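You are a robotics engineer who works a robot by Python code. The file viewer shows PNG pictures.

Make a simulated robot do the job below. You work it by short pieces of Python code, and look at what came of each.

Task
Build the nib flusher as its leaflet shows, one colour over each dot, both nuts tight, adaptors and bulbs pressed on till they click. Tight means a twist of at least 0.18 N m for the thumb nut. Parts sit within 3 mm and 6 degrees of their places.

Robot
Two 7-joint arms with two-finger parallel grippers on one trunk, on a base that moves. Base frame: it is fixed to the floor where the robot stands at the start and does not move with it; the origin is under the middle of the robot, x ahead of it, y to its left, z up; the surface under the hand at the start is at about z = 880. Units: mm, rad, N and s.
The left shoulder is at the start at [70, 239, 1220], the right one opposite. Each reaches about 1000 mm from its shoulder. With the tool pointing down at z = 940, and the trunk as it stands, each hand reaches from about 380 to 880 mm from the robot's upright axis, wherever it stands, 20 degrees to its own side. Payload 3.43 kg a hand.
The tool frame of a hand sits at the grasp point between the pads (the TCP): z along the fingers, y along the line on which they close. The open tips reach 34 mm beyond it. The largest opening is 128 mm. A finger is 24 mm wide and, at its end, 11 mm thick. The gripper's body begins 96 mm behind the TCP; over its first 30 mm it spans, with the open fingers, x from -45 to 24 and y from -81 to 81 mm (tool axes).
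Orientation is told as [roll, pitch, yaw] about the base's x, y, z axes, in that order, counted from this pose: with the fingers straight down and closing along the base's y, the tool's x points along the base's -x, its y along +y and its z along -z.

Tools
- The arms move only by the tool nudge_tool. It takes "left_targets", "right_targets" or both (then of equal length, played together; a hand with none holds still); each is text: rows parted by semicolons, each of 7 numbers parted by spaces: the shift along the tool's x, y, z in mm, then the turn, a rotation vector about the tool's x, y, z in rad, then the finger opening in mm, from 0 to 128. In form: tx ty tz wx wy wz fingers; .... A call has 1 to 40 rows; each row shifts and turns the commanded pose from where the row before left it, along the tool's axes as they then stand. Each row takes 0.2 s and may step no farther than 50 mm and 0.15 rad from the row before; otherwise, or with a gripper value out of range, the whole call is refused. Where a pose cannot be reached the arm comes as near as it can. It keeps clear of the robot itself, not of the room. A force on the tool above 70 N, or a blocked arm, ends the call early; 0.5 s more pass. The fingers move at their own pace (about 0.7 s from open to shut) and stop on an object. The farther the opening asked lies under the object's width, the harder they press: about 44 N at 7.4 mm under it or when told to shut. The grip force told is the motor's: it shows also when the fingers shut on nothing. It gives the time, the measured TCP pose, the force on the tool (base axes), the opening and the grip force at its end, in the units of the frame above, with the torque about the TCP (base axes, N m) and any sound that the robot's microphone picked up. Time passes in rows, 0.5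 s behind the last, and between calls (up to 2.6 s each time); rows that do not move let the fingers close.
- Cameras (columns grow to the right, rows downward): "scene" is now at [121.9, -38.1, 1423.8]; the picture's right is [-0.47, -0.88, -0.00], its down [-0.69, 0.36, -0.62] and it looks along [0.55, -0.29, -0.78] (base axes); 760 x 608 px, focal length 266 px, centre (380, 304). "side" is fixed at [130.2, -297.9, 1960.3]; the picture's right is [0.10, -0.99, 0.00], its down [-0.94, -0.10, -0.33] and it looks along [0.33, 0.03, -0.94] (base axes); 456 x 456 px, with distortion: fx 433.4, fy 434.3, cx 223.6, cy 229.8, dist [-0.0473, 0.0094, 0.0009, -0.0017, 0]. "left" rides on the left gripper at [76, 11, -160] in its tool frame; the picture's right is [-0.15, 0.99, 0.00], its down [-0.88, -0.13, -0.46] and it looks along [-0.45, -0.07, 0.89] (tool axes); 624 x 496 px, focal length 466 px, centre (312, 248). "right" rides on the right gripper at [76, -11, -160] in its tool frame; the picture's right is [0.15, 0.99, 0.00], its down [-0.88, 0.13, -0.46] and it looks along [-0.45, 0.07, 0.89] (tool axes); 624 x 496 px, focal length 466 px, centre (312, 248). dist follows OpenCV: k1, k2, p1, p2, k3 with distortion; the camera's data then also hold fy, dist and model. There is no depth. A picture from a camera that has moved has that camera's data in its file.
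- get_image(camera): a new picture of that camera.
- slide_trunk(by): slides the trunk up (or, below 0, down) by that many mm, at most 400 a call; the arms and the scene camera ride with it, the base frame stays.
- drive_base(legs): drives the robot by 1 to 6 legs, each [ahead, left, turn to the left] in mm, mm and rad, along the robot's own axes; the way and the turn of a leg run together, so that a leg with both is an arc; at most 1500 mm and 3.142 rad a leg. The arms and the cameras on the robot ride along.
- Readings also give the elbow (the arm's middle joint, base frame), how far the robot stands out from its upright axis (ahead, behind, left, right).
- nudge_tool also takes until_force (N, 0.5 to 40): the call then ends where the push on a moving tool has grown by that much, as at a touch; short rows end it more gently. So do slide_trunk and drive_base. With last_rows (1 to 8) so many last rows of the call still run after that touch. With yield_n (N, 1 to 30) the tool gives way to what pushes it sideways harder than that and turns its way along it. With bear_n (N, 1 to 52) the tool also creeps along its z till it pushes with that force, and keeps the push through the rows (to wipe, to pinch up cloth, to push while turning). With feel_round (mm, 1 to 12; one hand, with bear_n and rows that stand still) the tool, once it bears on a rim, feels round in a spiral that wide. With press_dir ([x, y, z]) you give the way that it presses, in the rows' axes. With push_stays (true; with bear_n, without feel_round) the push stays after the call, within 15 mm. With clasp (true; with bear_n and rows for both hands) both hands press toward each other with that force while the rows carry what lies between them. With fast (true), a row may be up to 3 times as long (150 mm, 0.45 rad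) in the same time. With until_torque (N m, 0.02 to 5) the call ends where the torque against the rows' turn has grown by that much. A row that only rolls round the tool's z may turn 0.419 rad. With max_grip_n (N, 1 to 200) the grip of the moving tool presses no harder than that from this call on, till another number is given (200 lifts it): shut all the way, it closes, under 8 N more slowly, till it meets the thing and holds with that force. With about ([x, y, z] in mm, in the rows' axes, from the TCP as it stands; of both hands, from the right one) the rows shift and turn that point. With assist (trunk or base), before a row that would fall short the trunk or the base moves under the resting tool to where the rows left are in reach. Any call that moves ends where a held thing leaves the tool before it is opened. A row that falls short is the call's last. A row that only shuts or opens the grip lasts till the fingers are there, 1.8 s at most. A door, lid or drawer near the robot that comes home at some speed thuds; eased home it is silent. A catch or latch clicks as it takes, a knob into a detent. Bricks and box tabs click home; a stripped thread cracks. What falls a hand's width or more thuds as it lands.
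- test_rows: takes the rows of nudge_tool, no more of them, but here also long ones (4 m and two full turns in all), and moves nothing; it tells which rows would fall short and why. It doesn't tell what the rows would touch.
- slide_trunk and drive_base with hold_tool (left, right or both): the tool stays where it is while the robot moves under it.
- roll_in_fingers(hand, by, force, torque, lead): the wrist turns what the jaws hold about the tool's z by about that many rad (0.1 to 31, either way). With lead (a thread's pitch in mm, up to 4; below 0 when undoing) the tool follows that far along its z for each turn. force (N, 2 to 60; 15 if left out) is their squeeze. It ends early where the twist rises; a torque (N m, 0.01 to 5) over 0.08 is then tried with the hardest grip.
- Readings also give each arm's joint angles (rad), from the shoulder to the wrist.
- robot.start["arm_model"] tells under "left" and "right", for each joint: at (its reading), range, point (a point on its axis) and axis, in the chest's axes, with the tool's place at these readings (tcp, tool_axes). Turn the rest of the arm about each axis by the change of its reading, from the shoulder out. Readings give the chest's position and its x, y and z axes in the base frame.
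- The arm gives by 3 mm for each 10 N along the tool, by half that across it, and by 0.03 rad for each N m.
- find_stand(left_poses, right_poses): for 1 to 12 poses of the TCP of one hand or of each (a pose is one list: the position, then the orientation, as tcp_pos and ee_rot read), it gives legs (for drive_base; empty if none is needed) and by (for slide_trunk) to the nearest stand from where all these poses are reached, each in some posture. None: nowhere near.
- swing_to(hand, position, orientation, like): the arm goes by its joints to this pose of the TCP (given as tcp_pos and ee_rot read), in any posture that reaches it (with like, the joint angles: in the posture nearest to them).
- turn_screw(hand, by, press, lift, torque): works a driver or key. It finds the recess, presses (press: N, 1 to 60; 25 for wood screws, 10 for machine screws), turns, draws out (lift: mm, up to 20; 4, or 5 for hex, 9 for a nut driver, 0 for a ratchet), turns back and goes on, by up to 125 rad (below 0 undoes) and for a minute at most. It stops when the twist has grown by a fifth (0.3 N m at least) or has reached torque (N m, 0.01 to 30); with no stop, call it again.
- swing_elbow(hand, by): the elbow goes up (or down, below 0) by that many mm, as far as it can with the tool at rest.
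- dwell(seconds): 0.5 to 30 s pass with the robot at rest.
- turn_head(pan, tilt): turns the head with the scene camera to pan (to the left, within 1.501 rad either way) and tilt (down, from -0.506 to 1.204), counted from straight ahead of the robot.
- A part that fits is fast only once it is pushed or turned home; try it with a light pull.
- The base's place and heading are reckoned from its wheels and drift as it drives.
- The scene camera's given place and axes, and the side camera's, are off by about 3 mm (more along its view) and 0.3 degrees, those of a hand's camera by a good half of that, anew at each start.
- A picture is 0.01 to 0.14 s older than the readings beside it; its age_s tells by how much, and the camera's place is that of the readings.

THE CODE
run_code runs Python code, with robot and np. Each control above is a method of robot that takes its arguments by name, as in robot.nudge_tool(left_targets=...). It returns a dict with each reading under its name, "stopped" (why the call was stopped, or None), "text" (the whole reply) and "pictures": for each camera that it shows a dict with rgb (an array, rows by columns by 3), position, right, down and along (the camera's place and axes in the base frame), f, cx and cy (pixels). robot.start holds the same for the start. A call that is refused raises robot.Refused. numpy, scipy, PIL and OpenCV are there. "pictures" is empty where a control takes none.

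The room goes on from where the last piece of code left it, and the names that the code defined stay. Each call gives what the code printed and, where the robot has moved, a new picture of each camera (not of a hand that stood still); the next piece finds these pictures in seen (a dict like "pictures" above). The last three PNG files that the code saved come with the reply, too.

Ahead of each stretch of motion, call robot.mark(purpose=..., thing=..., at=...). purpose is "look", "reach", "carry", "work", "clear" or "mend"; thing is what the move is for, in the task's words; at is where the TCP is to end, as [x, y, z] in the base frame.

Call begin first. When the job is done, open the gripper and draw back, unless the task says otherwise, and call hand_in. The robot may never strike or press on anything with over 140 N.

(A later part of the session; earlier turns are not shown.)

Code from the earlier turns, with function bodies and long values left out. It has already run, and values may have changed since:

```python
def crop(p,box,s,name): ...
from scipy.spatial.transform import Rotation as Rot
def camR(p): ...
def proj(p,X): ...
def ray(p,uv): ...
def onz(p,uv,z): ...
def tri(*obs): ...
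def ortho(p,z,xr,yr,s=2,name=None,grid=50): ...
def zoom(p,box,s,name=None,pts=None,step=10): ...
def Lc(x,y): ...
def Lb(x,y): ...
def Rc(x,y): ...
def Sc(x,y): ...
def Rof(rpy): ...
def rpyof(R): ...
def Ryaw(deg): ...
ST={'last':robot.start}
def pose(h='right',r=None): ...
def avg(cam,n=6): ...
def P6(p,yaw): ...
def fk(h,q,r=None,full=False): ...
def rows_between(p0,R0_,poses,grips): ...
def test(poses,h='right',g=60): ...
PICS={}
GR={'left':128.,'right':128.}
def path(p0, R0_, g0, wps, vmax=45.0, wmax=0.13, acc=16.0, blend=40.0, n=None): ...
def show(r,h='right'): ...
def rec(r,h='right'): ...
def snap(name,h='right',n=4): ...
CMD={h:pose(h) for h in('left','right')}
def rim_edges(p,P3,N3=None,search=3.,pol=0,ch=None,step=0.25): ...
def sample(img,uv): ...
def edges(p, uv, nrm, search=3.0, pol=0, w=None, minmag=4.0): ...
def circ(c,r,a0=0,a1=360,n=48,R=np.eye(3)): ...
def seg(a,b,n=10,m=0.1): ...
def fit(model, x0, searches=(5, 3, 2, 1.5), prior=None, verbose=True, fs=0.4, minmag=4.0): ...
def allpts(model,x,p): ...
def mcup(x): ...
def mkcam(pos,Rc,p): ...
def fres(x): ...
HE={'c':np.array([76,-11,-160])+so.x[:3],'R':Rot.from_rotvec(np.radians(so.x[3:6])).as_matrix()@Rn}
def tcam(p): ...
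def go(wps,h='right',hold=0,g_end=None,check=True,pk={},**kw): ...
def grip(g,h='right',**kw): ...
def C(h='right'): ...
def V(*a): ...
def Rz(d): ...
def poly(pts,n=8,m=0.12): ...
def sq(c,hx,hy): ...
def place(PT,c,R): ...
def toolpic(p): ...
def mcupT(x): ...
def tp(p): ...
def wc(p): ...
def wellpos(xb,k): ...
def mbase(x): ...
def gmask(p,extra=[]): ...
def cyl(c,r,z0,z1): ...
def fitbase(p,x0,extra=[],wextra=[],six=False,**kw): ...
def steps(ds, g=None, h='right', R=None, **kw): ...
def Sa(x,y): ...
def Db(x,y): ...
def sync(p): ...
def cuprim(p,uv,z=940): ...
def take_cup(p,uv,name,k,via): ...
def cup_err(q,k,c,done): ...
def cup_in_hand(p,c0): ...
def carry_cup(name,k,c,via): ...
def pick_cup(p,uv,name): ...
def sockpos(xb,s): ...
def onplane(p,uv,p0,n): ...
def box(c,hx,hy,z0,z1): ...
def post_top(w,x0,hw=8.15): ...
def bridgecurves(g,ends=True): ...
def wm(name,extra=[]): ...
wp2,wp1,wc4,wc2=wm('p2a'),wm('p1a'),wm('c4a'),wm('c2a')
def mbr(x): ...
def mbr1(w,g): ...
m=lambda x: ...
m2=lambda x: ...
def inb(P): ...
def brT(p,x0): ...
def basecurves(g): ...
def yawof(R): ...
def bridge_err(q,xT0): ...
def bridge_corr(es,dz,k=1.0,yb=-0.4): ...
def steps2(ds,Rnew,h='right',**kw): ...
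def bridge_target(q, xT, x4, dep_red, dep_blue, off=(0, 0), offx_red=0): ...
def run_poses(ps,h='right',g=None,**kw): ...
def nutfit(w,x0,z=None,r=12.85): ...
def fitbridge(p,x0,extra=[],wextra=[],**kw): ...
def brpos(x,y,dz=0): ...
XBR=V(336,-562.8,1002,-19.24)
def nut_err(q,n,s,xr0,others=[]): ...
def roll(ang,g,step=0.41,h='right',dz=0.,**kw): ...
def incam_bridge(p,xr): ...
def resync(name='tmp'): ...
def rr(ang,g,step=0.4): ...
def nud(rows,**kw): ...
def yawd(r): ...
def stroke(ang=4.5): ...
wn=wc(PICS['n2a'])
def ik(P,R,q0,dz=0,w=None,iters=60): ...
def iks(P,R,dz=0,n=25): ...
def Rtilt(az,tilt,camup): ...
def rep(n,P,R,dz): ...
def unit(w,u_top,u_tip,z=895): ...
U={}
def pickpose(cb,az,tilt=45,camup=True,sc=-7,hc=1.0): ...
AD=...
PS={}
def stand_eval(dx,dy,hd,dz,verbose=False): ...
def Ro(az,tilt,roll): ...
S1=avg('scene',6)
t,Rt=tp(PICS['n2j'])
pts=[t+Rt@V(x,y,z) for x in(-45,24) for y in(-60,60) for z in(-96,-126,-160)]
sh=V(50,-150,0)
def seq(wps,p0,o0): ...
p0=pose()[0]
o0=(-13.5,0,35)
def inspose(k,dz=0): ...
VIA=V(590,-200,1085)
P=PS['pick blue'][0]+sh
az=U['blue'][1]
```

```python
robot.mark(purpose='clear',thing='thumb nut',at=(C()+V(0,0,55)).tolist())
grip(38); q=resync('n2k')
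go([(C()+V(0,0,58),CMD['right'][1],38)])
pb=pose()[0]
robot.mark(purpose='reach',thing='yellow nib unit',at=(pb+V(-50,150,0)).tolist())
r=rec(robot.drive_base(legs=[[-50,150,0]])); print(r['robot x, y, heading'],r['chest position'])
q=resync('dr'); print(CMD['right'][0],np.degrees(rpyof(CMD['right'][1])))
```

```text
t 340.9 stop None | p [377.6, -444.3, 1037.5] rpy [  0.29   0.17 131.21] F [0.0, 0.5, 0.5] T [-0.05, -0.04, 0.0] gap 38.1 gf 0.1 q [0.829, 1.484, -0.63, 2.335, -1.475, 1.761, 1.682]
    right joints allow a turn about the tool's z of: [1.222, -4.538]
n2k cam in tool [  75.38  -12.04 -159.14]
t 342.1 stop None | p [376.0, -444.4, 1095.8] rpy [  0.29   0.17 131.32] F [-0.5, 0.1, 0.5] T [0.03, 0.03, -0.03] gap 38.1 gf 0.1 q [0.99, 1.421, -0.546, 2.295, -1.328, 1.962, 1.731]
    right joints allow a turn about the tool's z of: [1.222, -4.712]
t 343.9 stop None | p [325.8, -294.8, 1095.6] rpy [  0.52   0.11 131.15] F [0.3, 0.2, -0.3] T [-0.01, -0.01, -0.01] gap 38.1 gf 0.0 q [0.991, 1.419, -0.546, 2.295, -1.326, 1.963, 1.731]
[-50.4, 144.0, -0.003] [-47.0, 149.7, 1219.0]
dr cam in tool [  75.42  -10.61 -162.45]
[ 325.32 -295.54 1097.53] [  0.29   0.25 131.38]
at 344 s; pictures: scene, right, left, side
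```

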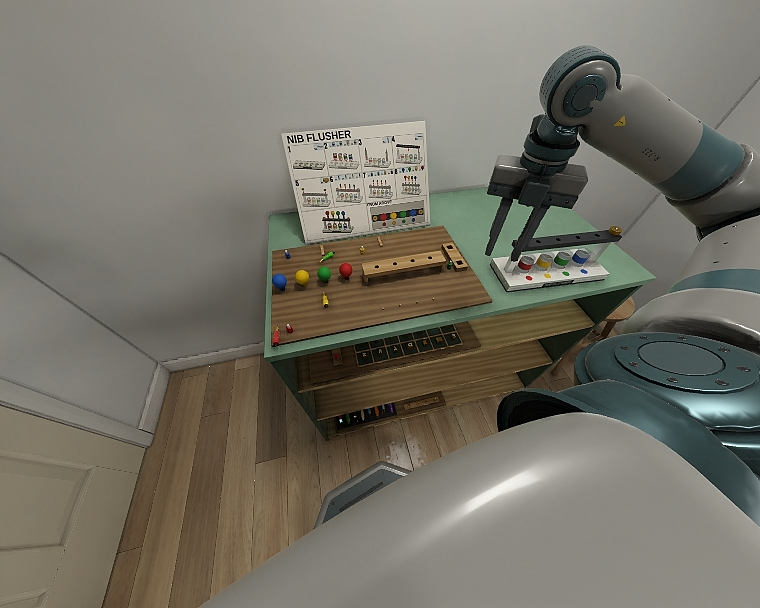

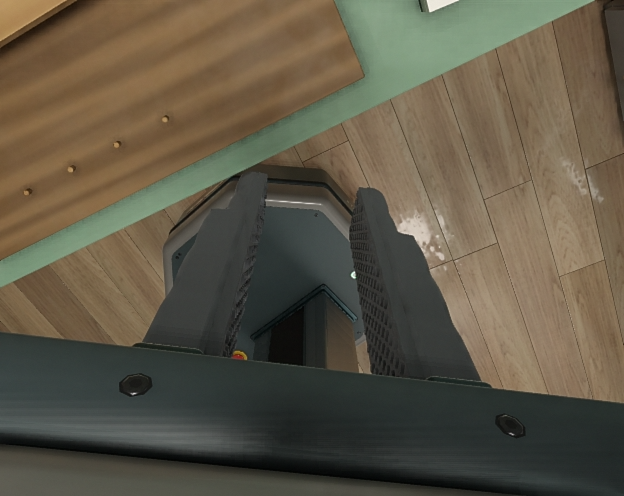

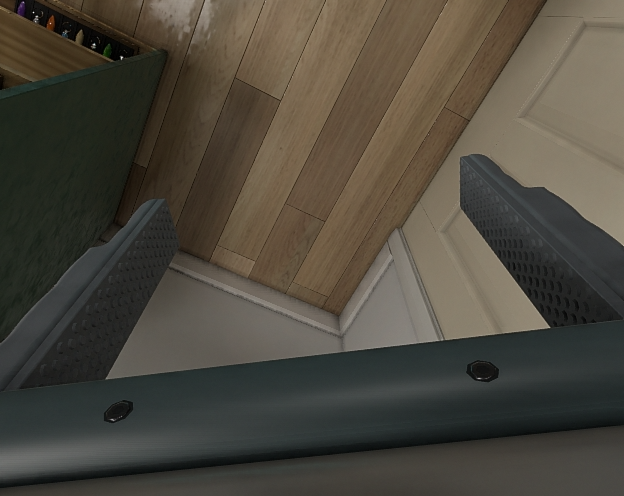

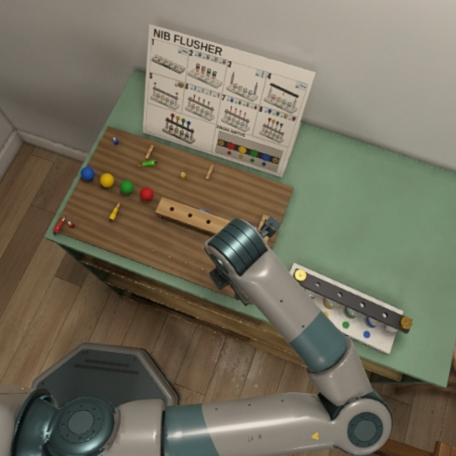

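```python
print(onz(wc(q),(364,77),888),'was 323.5 -351')
def path2(p0,R0_,o0,g0,wps,vmax=45.,wmax=0.135,acc=16.,blend=40.):
    Ps=[np.array(p0,float)]+[np.array(w[0],float) for w in wps]; Os=np.array([o0]+[w[1] for w in wps],float); Gs=[g0]+[w[2] for w in wps]
    K=len(Ps)-1; dl=[max(1e-6,np.linalg.norm(Ps[i+1]-Ps[i])) for i in range(K)]
    t=np.linspace(0,K,120*K+1); X=np.c_[np.array(Ps),Os]
    Y=np.stack([np.interp(t,np.arange(K+1),X[:,k]) for k in range(6)],1)
    for i in range(1,K):
        b=min(blend,0.5*dl[i-1],0.5*dl[i])
        if b<1e-3: continue
        t0=i-b/dl[i-1]; t1=i+b/dl[i]; A_=X[i]+(X[i-1]-X[i])*b/dl[i-1]; B_=X[i]+(X[i+1]-X[i])*b/dl[i]
        m=(t>=t0)&(t<=t1); s=np.where(t[m]<i,0.5*(t[m]-t0)/(i-t0),0.5+0.5*(t[m]-i)/(t1-i))[:,None]
        Y[m]=(1-s)**2*A_+2*s*(1-s)*X[i]+s**2*B_
    res=Rot.from_matrix(R0_@Ro(*o0).T).as_rotvec()
    def Rat(tt,y): return Rot.from_rotvec(res*max(0,1-tt)).as_matrix()@Ro(*y[3:])
    Q=Rot.from_matrix(np.array([Rat(a,y) for a,y in zip(t,Y)]))
    dp=np.linalg.norm(np.diff(Y[:,:3],axis=0),axis=1); dw=(Q[:-1].inv()*Q[1:]).magnitude()
    ds=np.maximum(dp,dw*vmax/wmax)+1e-9; s=np.r_[0,np.cumsum(ds)]; S=s[-1]
    v=np.minimum(np.minimum(vmax,np.sqrt(2*acc*s+4)),np.sqrt(2*acc*0.7*(S-s)+2))
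    T=np.r_[0,np.cumsum(ds/(0.5*(v[1:]+v[:-1])))]; N=max(1,int(np.ceil(T[-1])))
    tt=np.clip(np.interp(np.linspace(0,T[-1],N+1)[1:],T,t),0,K); tt[-1]=K
    Yn=np.stack([np.interp(tt,t,Y[:,k]) for k in range(6)],1)
    return [(y[:3],Rat(a,y)) for a,y in zip(tt,Yn)],[Gs[min(K,int(np.ceil(x-1e-9)))] for x in tt]
def go2(wps,pk={},dry=False,**kw):
    ps,gs=path2(*CMD['right'],ST['o'],GR['right'],wps,**pk)
    sub=ps[::-1][::max(1,int(np.ceil(len(ps)/38)))][::-1]
    t=robot.test_rows(right_targets=rows_between(*CMD['right'],sub,[gs[-1]]*len(sub)))['text']
    print(len(ps),'rows;',t)
    if dry: return
    if 'every row is in reach' not in t: raise RuntimeError(t)
    nch=int(np.ceil(len(ps)/40)); sz=int(np.ceil(len(ps)/nch))
    for i in range(0,len(ps),sz):
        r=rec(robot.nudge_tool(right_targets=rows_between(*CMD['right'],ps[i:i+sz],gs[i:i+sz]),**kw)); GR['right']=gs[i:i+sz][-1]
        if r['stopped']: CMD['right']=pose(); raise RuntimeError('stopped')
        CMD['right']=ps[i:i+sz][-1]
    ST['o']=wps[-1][1]; return r
ST['o']=(-13.5,0,35)
cb,az=U['yellow']; P,R=pickpose(cb,az)
robot.mark(purpose='reach',thing='yellow nib unit',at=P.tolist())
go2([((500,-130,1060),(az,28,12),24),(P+V(0,0,75),(az,45,0),24),(P+V(0,0,30),(az,45,0),24)])
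q=snap('u1a'); t,Rt=tp(q); print(t,C()-t,ST['last']['right_elbow'])
```

```text
[ 324.04 -348.32  888.  ] was 323.5 -351
14 rows; every row is in reach
t 347.9 stop None | p [498.1, 40.7, 951.4] rpy [  0.06  44.75 166.16] F [0.6, -0.3, -0.7] T [-0.02, 0.04, -0.03] gap 24.2 gf 0.1 q [1.611, 0.394, -1.957, 2.337, -2.424, 1.773, 2.239]
    right joints allow a turn about the tool's z of: [1.047, -5.76]
u1a cam in tool [  76.84  -10.61 -159.13]
[499.84  39.   951.58] [-2.56  2.94 -0.05] [427.9, -229.3, 1224.6]
at 348 s; pictures: scene, right, side
```

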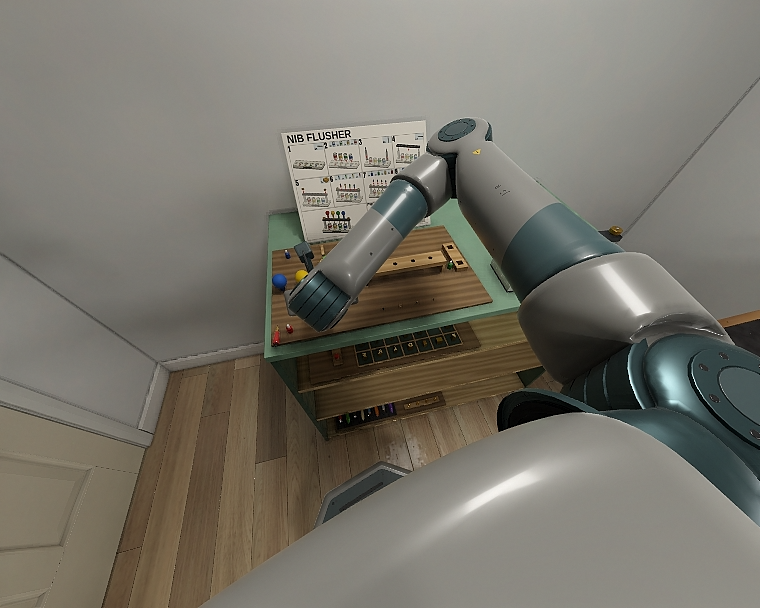

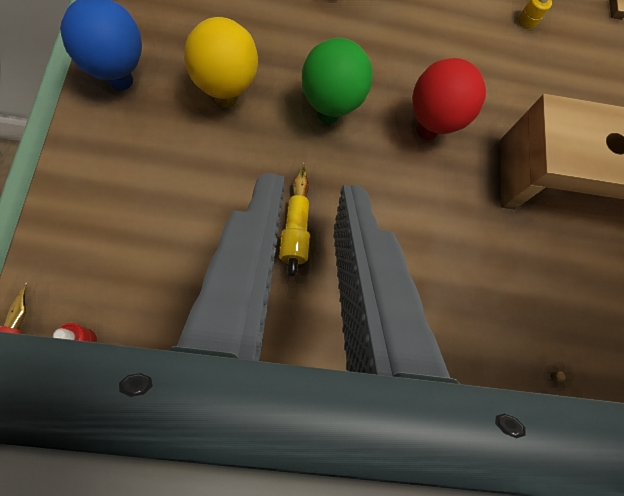

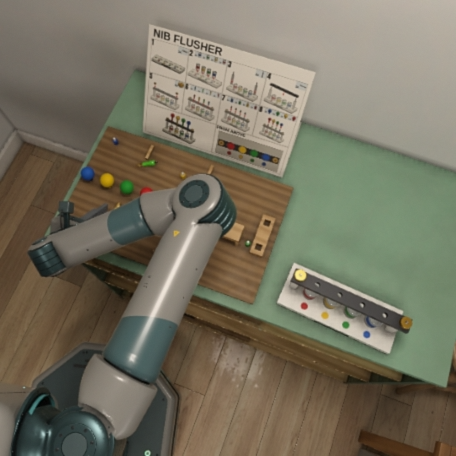

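```python
UG=dict(rc=6.8,lc=14.,rs=5.0,ls=20.,rn=2.3,ln=8.,tip=41.)
def frame_of(a,cam,c):
    v=np.asarray(cam['position'])-c; v=v-(v@a)*a; d=np.linalg.norm(v); v/=d; return v,np.cross(a,v),d
def cylsil(cam,c,a,r,s0,s1,n=8):
    v,u,d=frame_of(a,cam,c); k=r/d; o=[]
    for sg in(1,-1):
        off=r*(k*v+sg*np.sqrt(1-k*k)*u); o.append(seg(c+s0*a+off,c+s1*a+off,n,0.08))
    return o
def rim(cam,c,a,r,s,front,n=9,span=65):
    v,u,d=frame_of(a,cam,c); t=np.radians(np.linspace(-span,span,n))[:,None]; sg=1 if front else -1
    return c+s*a+r*(sg*np.cos(t)*v+np.sin(t)*u),(-sg*np.sin(t)*v+np.cos(t)*u)
def cat(o): return np.concatenate([a for a,b in o]),np.concatenate([b for a,b in o])
def unitcurves(cam,c,a,g=UG,parts='csn'):
    o=[]; behind=((np.asarray(cam['position'])-c)@a)<0
    if 'c' in parts: o+=cylsil(cam,c,a,g['rc'],-g['lc'],0)
    if 's' in parts: o+=cylsil(cam,c,a,g['rs'],3,g['ls']-1.5,10)
    if 'n' in parts: o+=cylsil(cam,c,a,g['rn'],-g['lc']-g['ln']+1.5,-g['lc']-2.5,4)
    o.append(rim(cam,c,a,g['rs']-0.3,g['ls'],behind,7,55))
    if 'c' in parts: o.append(rim(cam,c,a,g['rc'],-g['lc'],True,9))
    return cat(o)
def adir(az,pitch): return V(np.cos(np.radians(az))*np.cos(np.radians(pitch)),np.sin(np.radians(az))*np.cos(np.radians(pitch)),-np.sin(np.radians(pitch)))
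def fitunit(p,x0,pitch=5.,z=894.8):
    w=wc(p); w['mask']=gmask(p)
    m=lambda x:[(w,unitcurves(w,V(x[0],x[1],z),adir(x[2],pitch)),0)]
    x=fit(m,x0,searches=(5,3,2,1.5)); c=V(x[0],x[1],z)
    ST['fitpts']=(w,np.r_[allpts(m,x,w),[c+UG['tip']*adir(x[2],pitch),c-22*adir(x[2],pitch)]]); return c,x[2]
w=wc(q); a=onz(w,(294,256),896); b=onz(w,(303.3,163),892); az=np.degrees(np.arctan2(*(b-a)[1::-1])); c=a+14*adir(az,5); print(a,b,az,np.linalg.norm(b-a))
c,az=fitunit(q,[c[0],c[1],az])
zoom(w,(260,150,340,285),8,'a.png',ST['fitpts'][1],step=5)
```

```text
[509.5   39.97 896.  ] [562.18  27.92 892.  ] -12.889525235962655 54.184382599498456
fit [520.97  37.26 -12.64] n 51 mad 0.326 sd [0.11 0.08 0.33]
at 348 s; pictures: a.png
```

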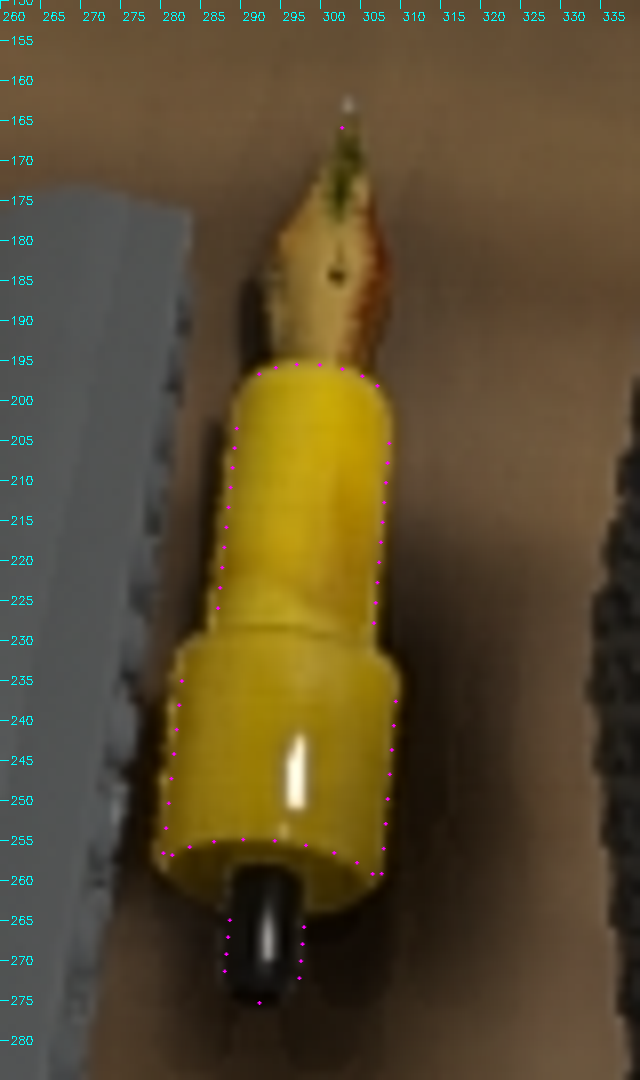

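```python
UG.update(rc=7.0,rs=5.2,tip=42.)
def pick_unit(q,c,az,name,g=22,side=0.):
    t,Rt=tp(q); P,R=pickpose(c,az,hc=0.8); P=P+side*R[:,1]
    dR=R@Rt.T; Rc=Rot.from_rotvec(Rot.from_matrix(dR).as_rotvec()).as_matrix()@CMD['right'][1]
    CMD['right']=(t.copy(),CMD['right'][1]); h=t[2]-P[2]
    robot.mark(purpose='reach',thing=name,at=P.tolist())
    ps=[(t+(P+V(0,0,h*0.6)-t)*0.5,Rot.from_rotvec(0.5*Rot.from_matrix(dR).as_rotvec()).as_matrix()@CMD['right'][1]),(P+V(0,0,h*0.6),Rc)]
    n=int(np.ceil(h*0.6/4.5)); ps+=[(P+V(0,0,h*0.6*(1-(i+1)/n)),Rc) for i in range(n)]
    r=run_poses(ps,g=g,until_force=3)
    CMD['right']=(CMD['right'][0],Rc)
    return r
c,az=fitunit(q,[c[0],c[1],az]); r=pick_unit(q,c,az,'yellow nib unit')
q=snap('u1b'); t,Rt=tp(q); c2,az2=fitunit(q,[c[0],c[1],az]); print('collar in tool',(c2-t)@Rt,'corner z',(t+Rt@V(-12,0,34))[2])
zoom(wc(q),(250,120,370,280),6,'a.png',ST['fitpts'][1],step=5)
```

```text
fit [520.89  37.45 -12.4 ] n 50 mad 0.24 sd [0.07 0.05 0.2 ]
t 350.3 stop stopped in row 7 (right hand): the force on the tool changed by as much as was asked; the commanded pose now lies on the row's line, as far along as the tool got | p [498.4, 43.4, 921.4] rpy [ -0.29  44.81 167.19] F [0.2, 0.2, -0.2] T [-0.03, -0.02, 0.0] gap 22.2 gf 0.1 q [1.566, 0.389, -2.002, 2.313, -2.505, 1.744, 2.239]
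    right joints allow a turn about the tool's z of: [1.222, -5.76] | stopped in row 7 (right hand): the force on the tool changed by as much as was asked; the commanded pose now lies on the row's line, as far along as the tool got
u1b cam in tool [  75.22  -10.09 -160.47]
fit [519.47  36.94 -12.75] n 44 mad 0.314 sd [0.24 0.07 0.28]
collar in tool [-3.08  0.17 34.4 ] corner z 888.7860601744981
at 350 s; pictures: scene, right, side, a.png
```

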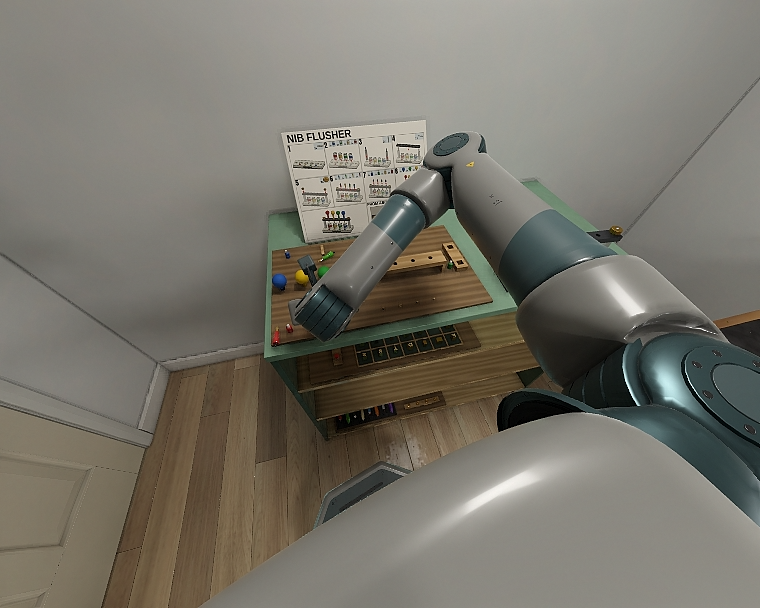

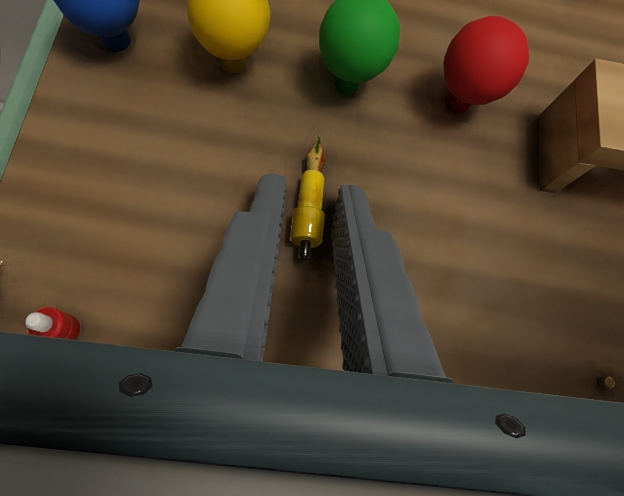

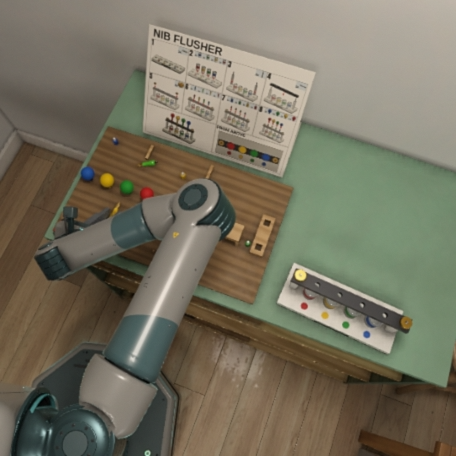

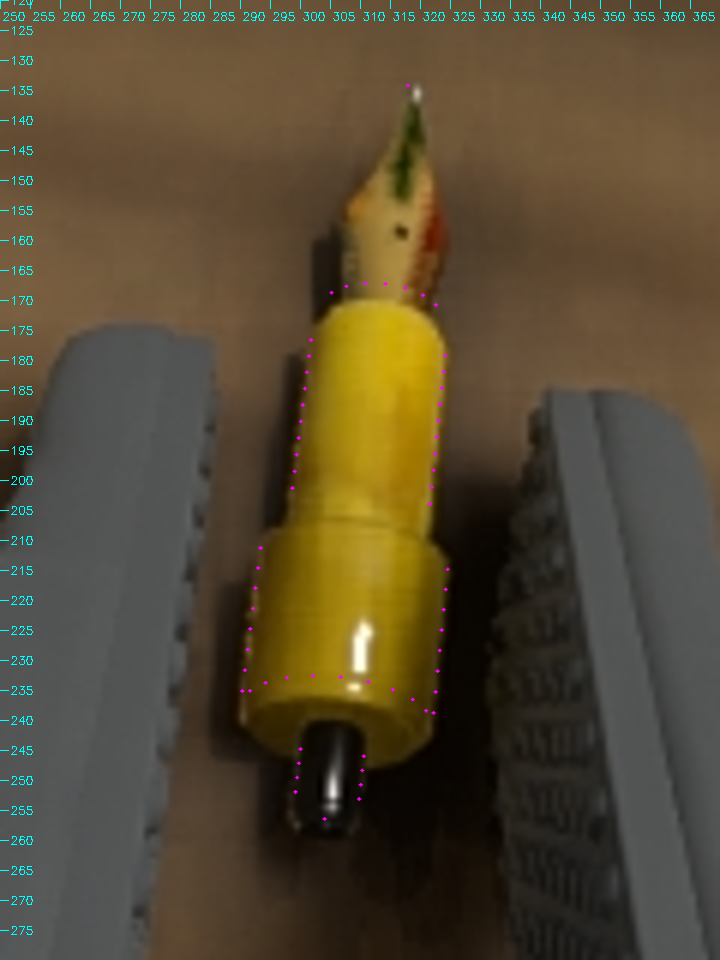

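```python
steps([(0,0,0.5),(0,0,0)],g=[22,0],max_grip_n=28)
r=grip(0) if ST['last']['right_finger_force']<15 else ST['last']
q=snap('u1c'); t,Rt=tp(q)
def unitT(p,x0,fixz=None,**kw):
    # in the tool frame: collar bottom (x,y,z), lean from tool z toward tool x, side angle
    qt=toolpic(p); qt['mask']=gmask(p)
    ad=lambda x:V(np.sin(np.radians(x[3]))*np.cos(np.radians(x[4])),np.sin(np.radians(x[4])),np.cos(np.radians(x[3]))*np.cos(np.radians(x[4])))
    m=lambda x:[(qt,unitcurves(qt,x[:3],ad(x)),0)]
    x0=np.array(x0,float); v=x0[:3]-HE['c']; v/=np.linalg.norm(v)
    best=None
    for ds in(-1.5,0,1.5):
        xi=x0.copy(); xi[:3]+=ds*ad(x0)
        x=fit(m,xi,searches=(3,2,1.5),prior=lambda x:np.array([((x[:3]-x0[:3])@v)/0.5,(x[3]-x0[3])/1.5]),verbose=False)
        (_,(P,T),_),=m(x); e,nr,ok=ST['obs'][0]; sc=(ok&(np.abs(((proj(qt,P)-e)*nr).sum(1))<0.7)).sum()
        if best is None or sc>best[0]: best=(sc,x)
    x=best[1]; print('unit in tool',best); ST['fitpts']=(qt,np.r_[allpts(m,x,qt),[x[:3]+UG['tip']*ad(x),x[:3]-22*ad(x)]]); return x,ad(x)
xu,au=unitT(q,[-4.4,0,33.7,40,0])
zoom(toolpic(q),(250,120,370,280),6,'a.png',ST['fitpts'][1],step=5)
```

```text
t 351.4 stop None | p [498.5, 44.8, 922.6] rpy [ -0.06  44.69 167.42] F [-0.4, -0.5, 0.3] T [0.02, 0.0, 0.0] gap 12.9 gf 26.4 q [1.566, 0.387, -1.997, 2.311, -2.498, 1.744, 2.236]
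    right joints allow a turn about the tool's z of: [1.222, -5.76]
u1c cam in tool [  77.15   -9.84 -159.28]
unit in tool (np.int64(12), array([-4.12,  0.15, 33.81, 39.99, -0.29]))
at 351 s; pictures: scene, right, side, a.png
```

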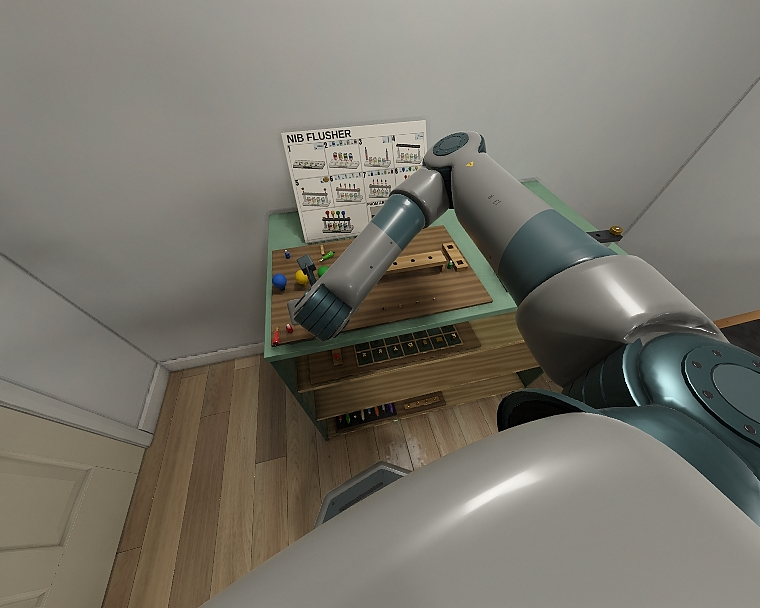

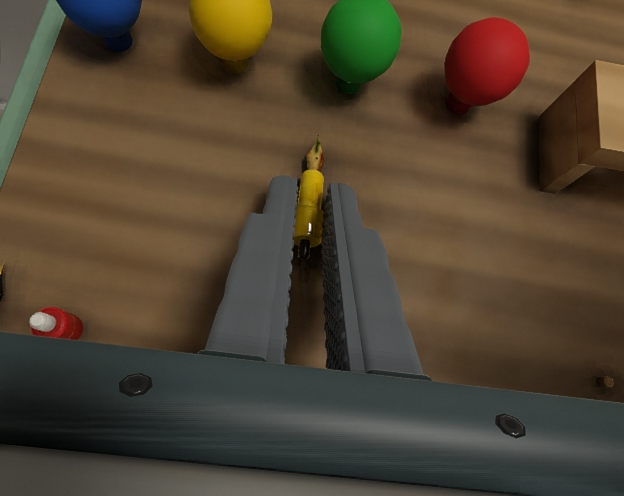

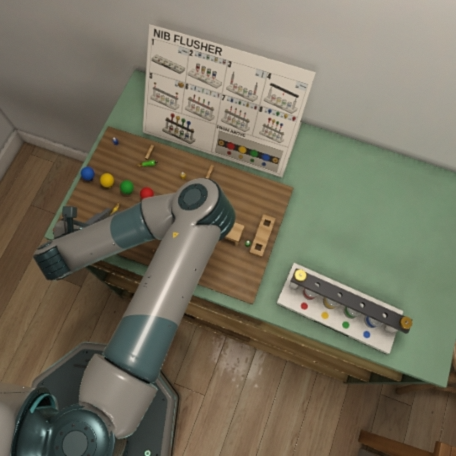

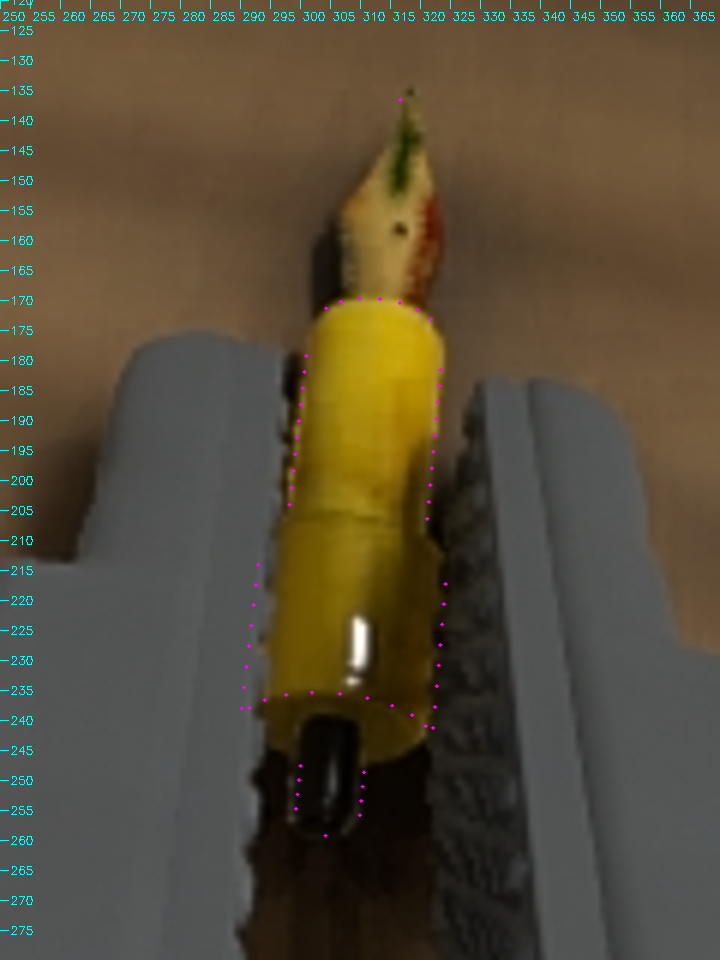

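```python
def holepos(xr,k): return brpos(xr,(1.5-k)*54)
def carry_unit(name,k,xu,az,roll0=0,roll1=-180,first=[]):
    R=Ro(-19.2,xu[3],roll1); tg=holepos(XBR,k)+V(0,0,42.5+14)-R@xu[:3]; o1=(-19.2,xu[3],roll1)
    robot.mark(purpose='carry',thing=name,at=(tg-V(0,0,46)).tolist())
    o0=ST['o']; mid=tuple((V(*o0)+V(*o1))/2)
    go2([(C()+V(0,0,100),o0,0)]+first+[(VIA+V(0,0,15),mid,0),(tg+V(0,0,42),o1,0),(tg,o1,0)],pk=dict(acc=13))
    return snap(name+'_h')
t,Rt=sync(q); XBR=V(335.5,-561,1001.7,-19.24)
q=carry_unit('yellow nib unit',1,xu,az); t,Rt=tp(q); print(t,C()-t,ST['last']['right_elbow'])
```

```text
30 rows; every row is in reach
t 358.6 stop None | p [317.2, -523.7, 1083.3] rpy [  0.34 -39.88 -19.77] F [0.5, 0.5, 0.4] T [-0.03, 0.0, -0.01] gap 12.9 gf 26.4 q [2.365, 2.105, -1.806, 2.197, -1.908, 1.527, -2.758]
    right joints allow a turn about the tool's z of: [5.934, -0.175]
yellow nib unit_h cam in tool [  75.34  -11.93 -159.06]
[ 318.12 -523.77 1082.36] [ 2.73 -3.69 -0.89] [-109.5, -474.4, 1076.4]
at 359 s; pictures: scene, right, side
```

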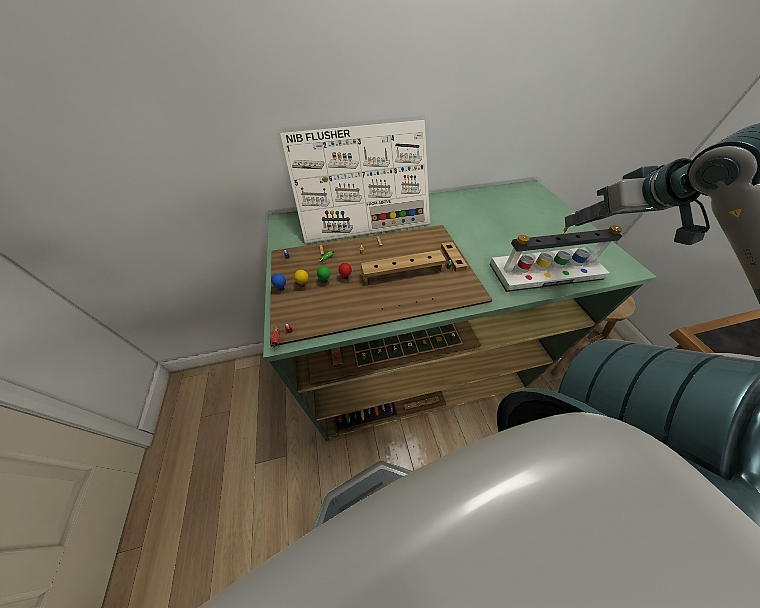

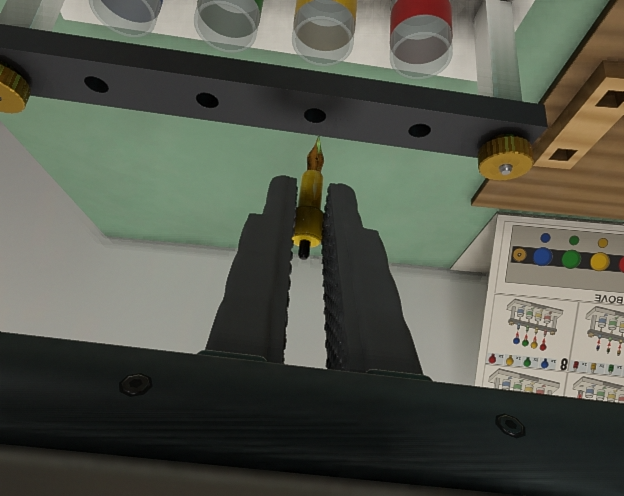

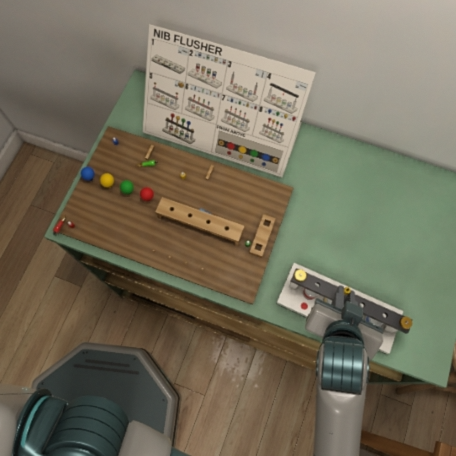

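```python
def unitT(p,x0,tip=None):
    qt=toolpic(p)
    ad=lambda x:V(np.sin(np.radians(x[3]))*np.cos(np.radians(x[4])),np.sin(np.radians(x[4])),np.cos(np.radians(x[3]))*np.cos(np.radians(x[4])))
    def m(x):
        c,a=x[:3],ad(x); behind=((HE['c']-c)@a)<0
        return [(qt,cat(cylsil(qt,c,a,UG['rs'],6,UG['ls']-1.5,12)+[rim(qt,c,a,UG['rs']-0.3,UG['ls'],behind,9,55),rim(qt,c,a,UG['rc'],-UG['lc'],True,9,40)]),0)]
    x0=np.array(x0,float); v=x0[:3]-HE['c']; v/=np.linalg.norm(v); best=None
    for ds in(-1.5,0,1.5):
        xi=x0.copy(); xi[:3]+=ds*ad(x0)
        x=fit(m,xi,searches=(3,2,1.5),prior=lambda x:np.array([((x[:3]-x0[:3])@v)/0.2,(x[3]-x0[3])/0.5,x[1]/0.5,x[4]/2]),verbose=False)
        (_,(P,T),_),=m(x); e,nr,ok=ST['obs'][0]; sc=(ok&(np.abs(((proj(qt,P)-e)*nr).sum(1))<0.7)).sum()
        if best is None or sc>best[0]: best=(sc,x)
    x=best[1]; print('unit in tool',best); ST['upts']=np.r_[allpts(m,x,qt),[x[:3]+42.5*ad(x),x[:3]-22*ad(x)]]; return x,ad(x)
def hole_err(q,xu,k,xr0,done=[],searches=(6,4,3,2,1.5)):
    xu,au=unitT(q,xu); t,Rt=tp(q)
    ub=np.array([xu[:3]+s*au+V(dx,dy,0) for s in(-23,44) for dx in(-8,8) for dy in(-8,8)])
    wx=[cyl(brpos(xr0,s*125),15,1000,1020) for s in(1,-1)]+[cyl(holepos(xr0,j),9,1000,1026) for j in done]
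    xr=fitbridge(q,xr0,[ub],wx,searches=searches,minmag=3)
    e=holepos(xr,k)-(t+Rt@(xu[:3]+20*au)); aw=Rt@au
    print('hole - section end',e,'in bridge axes',e@Rz(xr[3]),'axis lean deg',np.degrees(aw[:2]@Rz(xr[3])[:2,:2]).round(2))
    ST['fitpts']=(ST['fitpts'][0],np.r_[ST['fitpts'][1],t+ST['upts']@Rt.T]); return e,xr,xu,aw
w=wc(q); hs=[onz(w,u,1001.7) for u in [(419.5,130),(315,115.3),(207,100.3),(96.5,84.5)]]; print(np.array(hs)); XBR[:2]=np.mean(hs,0)[:2]
e,xr,xu,aw=hole_err(q,xu,1,XBR)
zoom(w,(180,50,450,270),5,'a.png',ST['fitpts'][1])
```

```text
[[ 361.8  -483.71 1001.7 ]
 [ 344.18 -534.52 1001.7 ]
 [ 326.62 -585.59 1001.7 ]
 [ 308.87 -636.19 1001.7 ]]
unit in tool (np.int64(28), array([-4.19, -0.15, 33.81, 39.91, -0.05]))
fit [ 336.07 -560.19 1001.32  -19.29] n 105 mad 0.133 sd [0.06 0.04 0.06 0.02]
hole - section end [  3.43  -2.73 -37.75] in bridge axes [  4.14  -1.45 -37.75] axis lean deg [-0.08  0.24]
at 359 s; pictures: a.png
```

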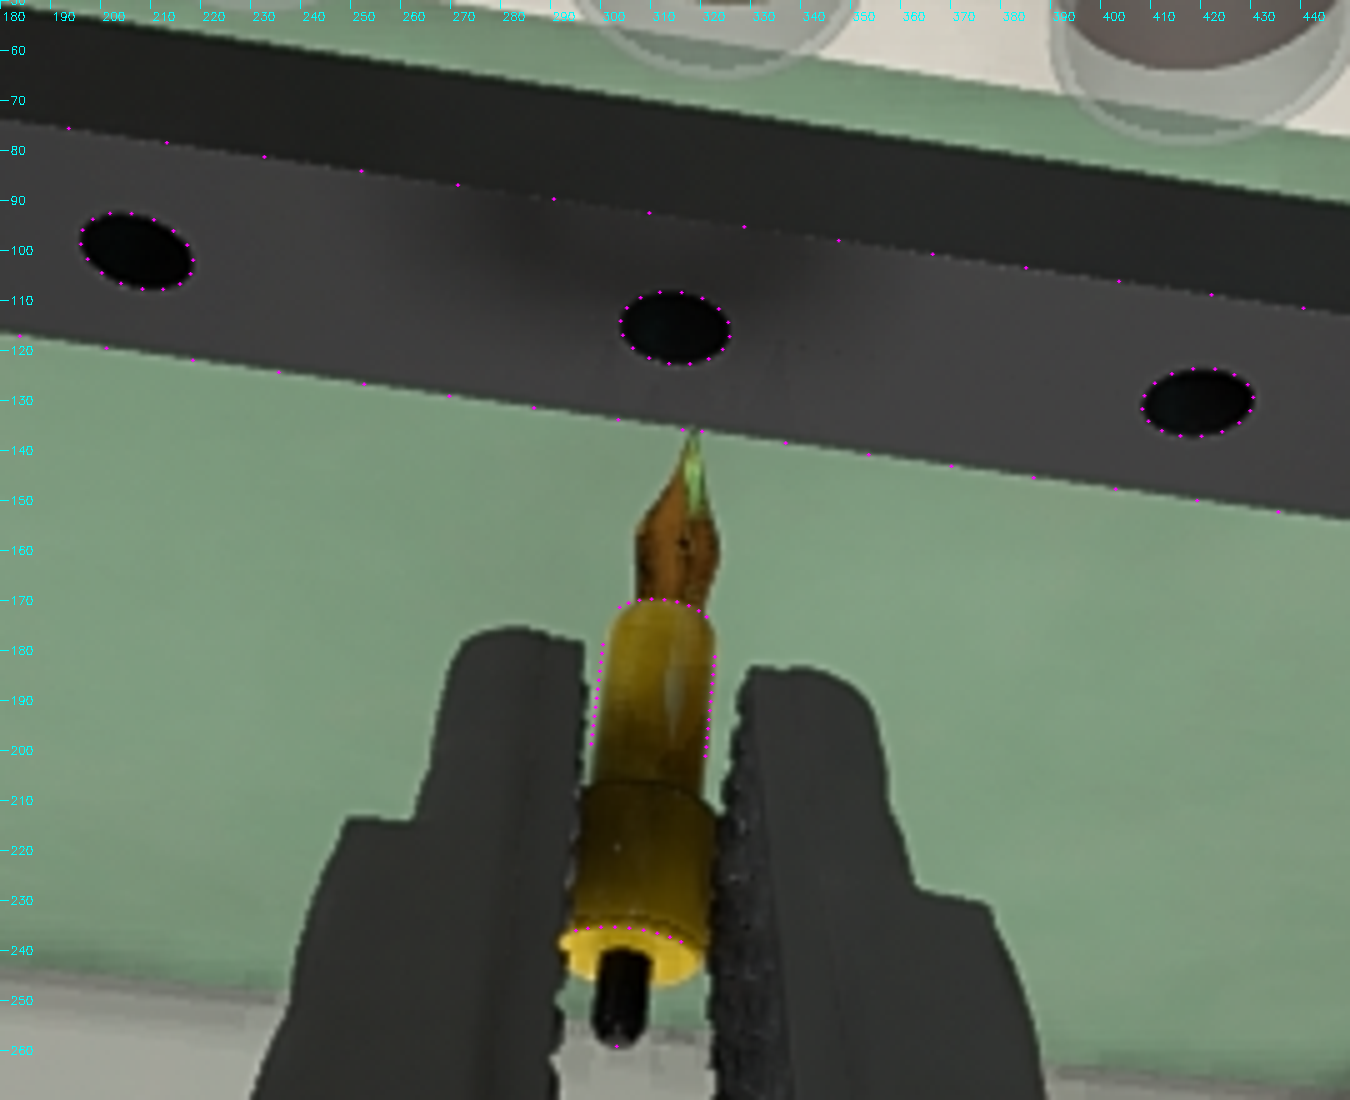

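```python
r=steps([(e[0]*0.6,e[1]*0.6,-3),(e[0]*0.4,e[1]*0.4,-4)]+[(0,0,-4.3)]*4,until_force=3)
q=snap('u1e'); e,xr,xu,aw=hole_err(q,xu,1,xr)
zoom(wc(q),(250,100,380,270),6,'a.png',ST['fitpts'][1])
```

```text
t 360.3 stop None | p [320.3, -527.3, 1057.4] rpy [  0.34 -39.88 -19.77] F [0.0, 0.3, -0.2] T [-0.03, 0.01, -0.01] gap 12.9 gf 26.3 q [2.361, 2.136, -1.873, 2.19, -1.953, 1.466, -2.775]
    right joints allow a turn about the tool's z of: [5.934, -0.175]
u1e cam in tool [  76.26  -11.99 -160.09]
unit in tool (np.int64(33), array([-4.2 , -0.1 , 33.81, 39.81,  0.25]))
fit [ 334.92 -559.97 1002.34  -19.18] n 94 mad 0.092 sd [0.04 0.03 0.03 0.01]
hole - section end [  0.13   0.57 -11.35] in bridge axes [ -0.07   0.58 -11.35] axis lean deg [0.11 0.49]
at 360 s; pictures: scene, right, side, a.png
```

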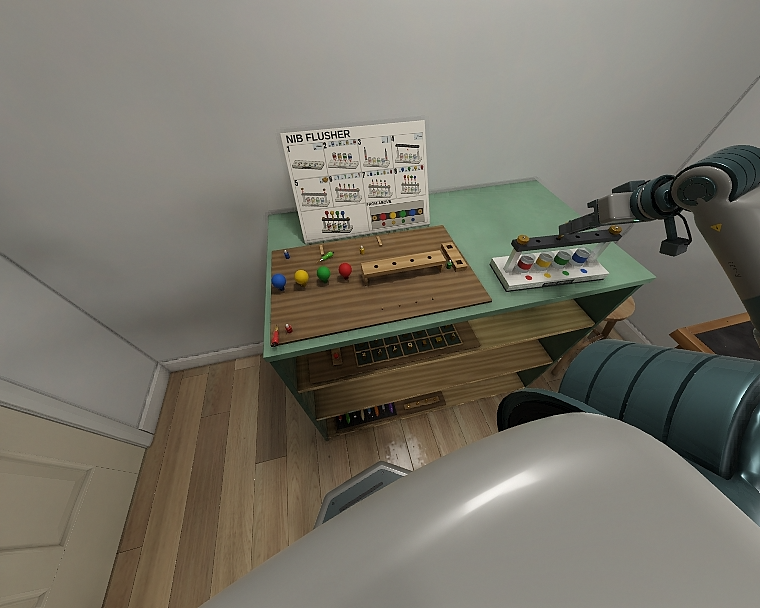

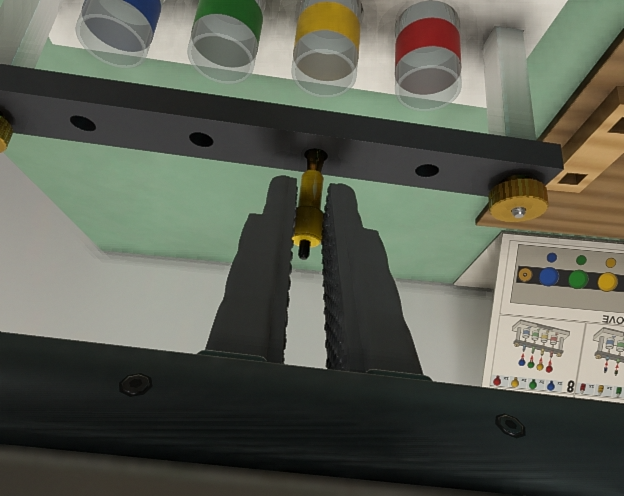

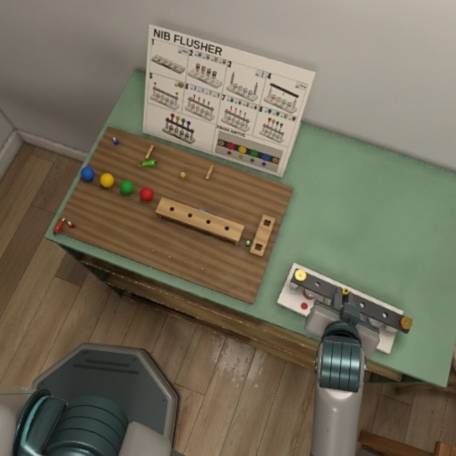

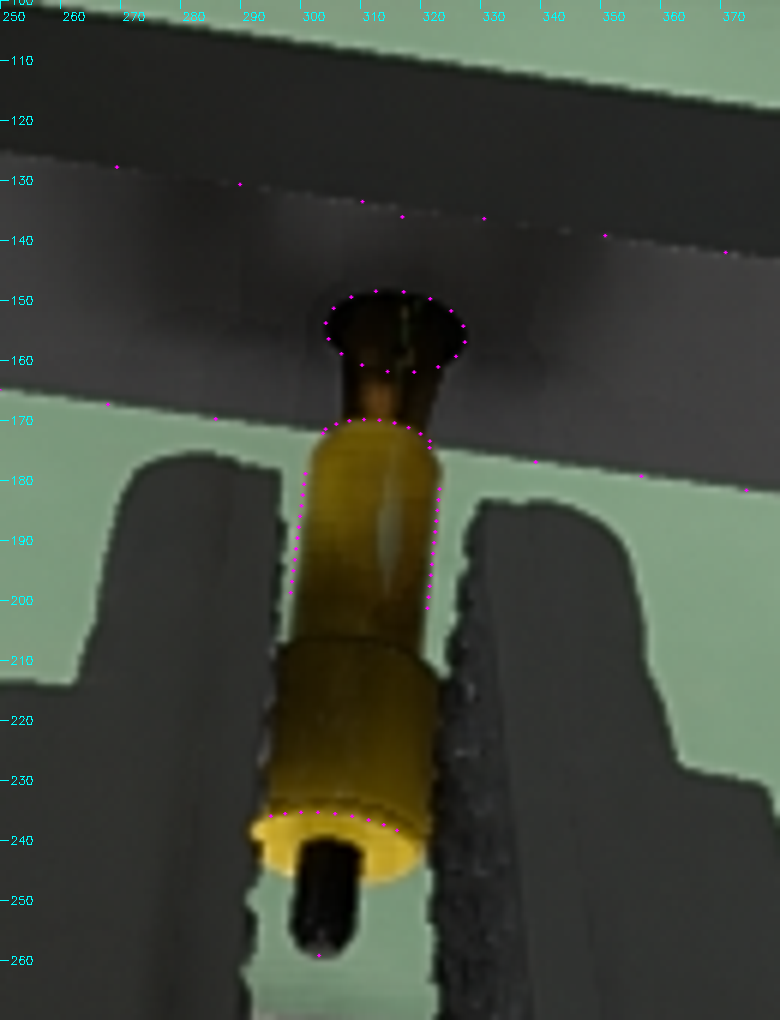

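```python
import inspect
q=snap('yel_h3')
print(xu,xr)
e,xr2,xu2,aw=hole_err(q,xu,1,xr)
print(xr2,tp(q)[0],pose()[0],ST['last']['right_force'] if 'right_force' in ST['last'] else list(ST['last'].keys()))
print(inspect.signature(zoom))
zoom(ST['fitpts'][0],(150,100,520,420),3,'a.png',ST['fitpts'][1])
```

```text
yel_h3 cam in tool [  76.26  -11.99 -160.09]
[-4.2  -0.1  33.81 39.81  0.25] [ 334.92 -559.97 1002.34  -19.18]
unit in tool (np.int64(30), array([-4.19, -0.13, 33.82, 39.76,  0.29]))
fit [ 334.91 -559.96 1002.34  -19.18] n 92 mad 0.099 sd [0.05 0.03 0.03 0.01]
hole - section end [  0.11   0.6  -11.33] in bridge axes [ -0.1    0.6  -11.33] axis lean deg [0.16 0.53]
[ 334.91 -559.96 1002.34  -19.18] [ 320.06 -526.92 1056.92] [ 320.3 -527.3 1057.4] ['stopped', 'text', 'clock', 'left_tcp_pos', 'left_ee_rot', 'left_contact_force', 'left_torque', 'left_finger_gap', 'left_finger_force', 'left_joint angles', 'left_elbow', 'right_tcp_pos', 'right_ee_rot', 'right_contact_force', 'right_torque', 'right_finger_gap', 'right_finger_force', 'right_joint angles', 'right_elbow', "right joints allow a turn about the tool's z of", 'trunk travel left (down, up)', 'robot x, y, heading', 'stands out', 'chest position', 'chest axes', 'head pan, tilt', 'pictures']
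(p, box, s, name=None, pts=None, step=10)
at 360 s; pictures: a.png
```

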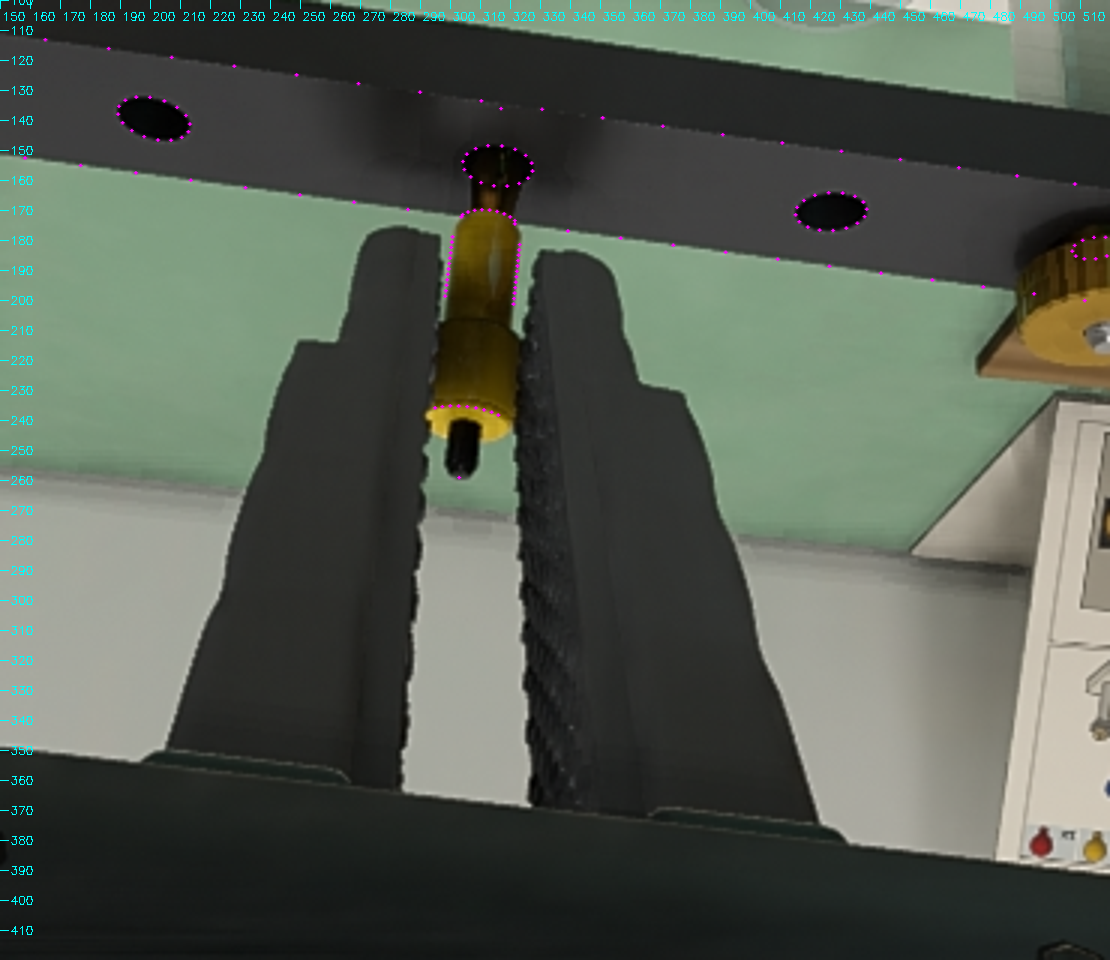

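```python
r=steps([(0.1,0.5,-3),(0,0,-4),(0,0,-3),(0,0,-3),(0,0,-3),(0,0,-3)],until_force=4)
q=snap('yel_h4'); print(tp(q)[0])
zoom(q,(150,100,520,420),3,'a.png')
```

```text
t 361.9 stop None | p [321.0, -527.1, 1037.6] rpy [  0.4  -39.99 -19.71] F [0.3, 0.2, -0.1] T [0.01, 0.01, -0.02] gap 12.9 gf 26.1 q [2.356, 2.157, -1.911, 2.19, -1.979, 1.428, -2.78]
    right joints allow a turn about the tool's z of: [5.934, -0.175]
yel_h4 cam in tool [  74.65  -11.8  -160.08]
[ 321.72 -527.32 1037.8 ]
at 362 s; pictures: scene, right, side, a.png
```

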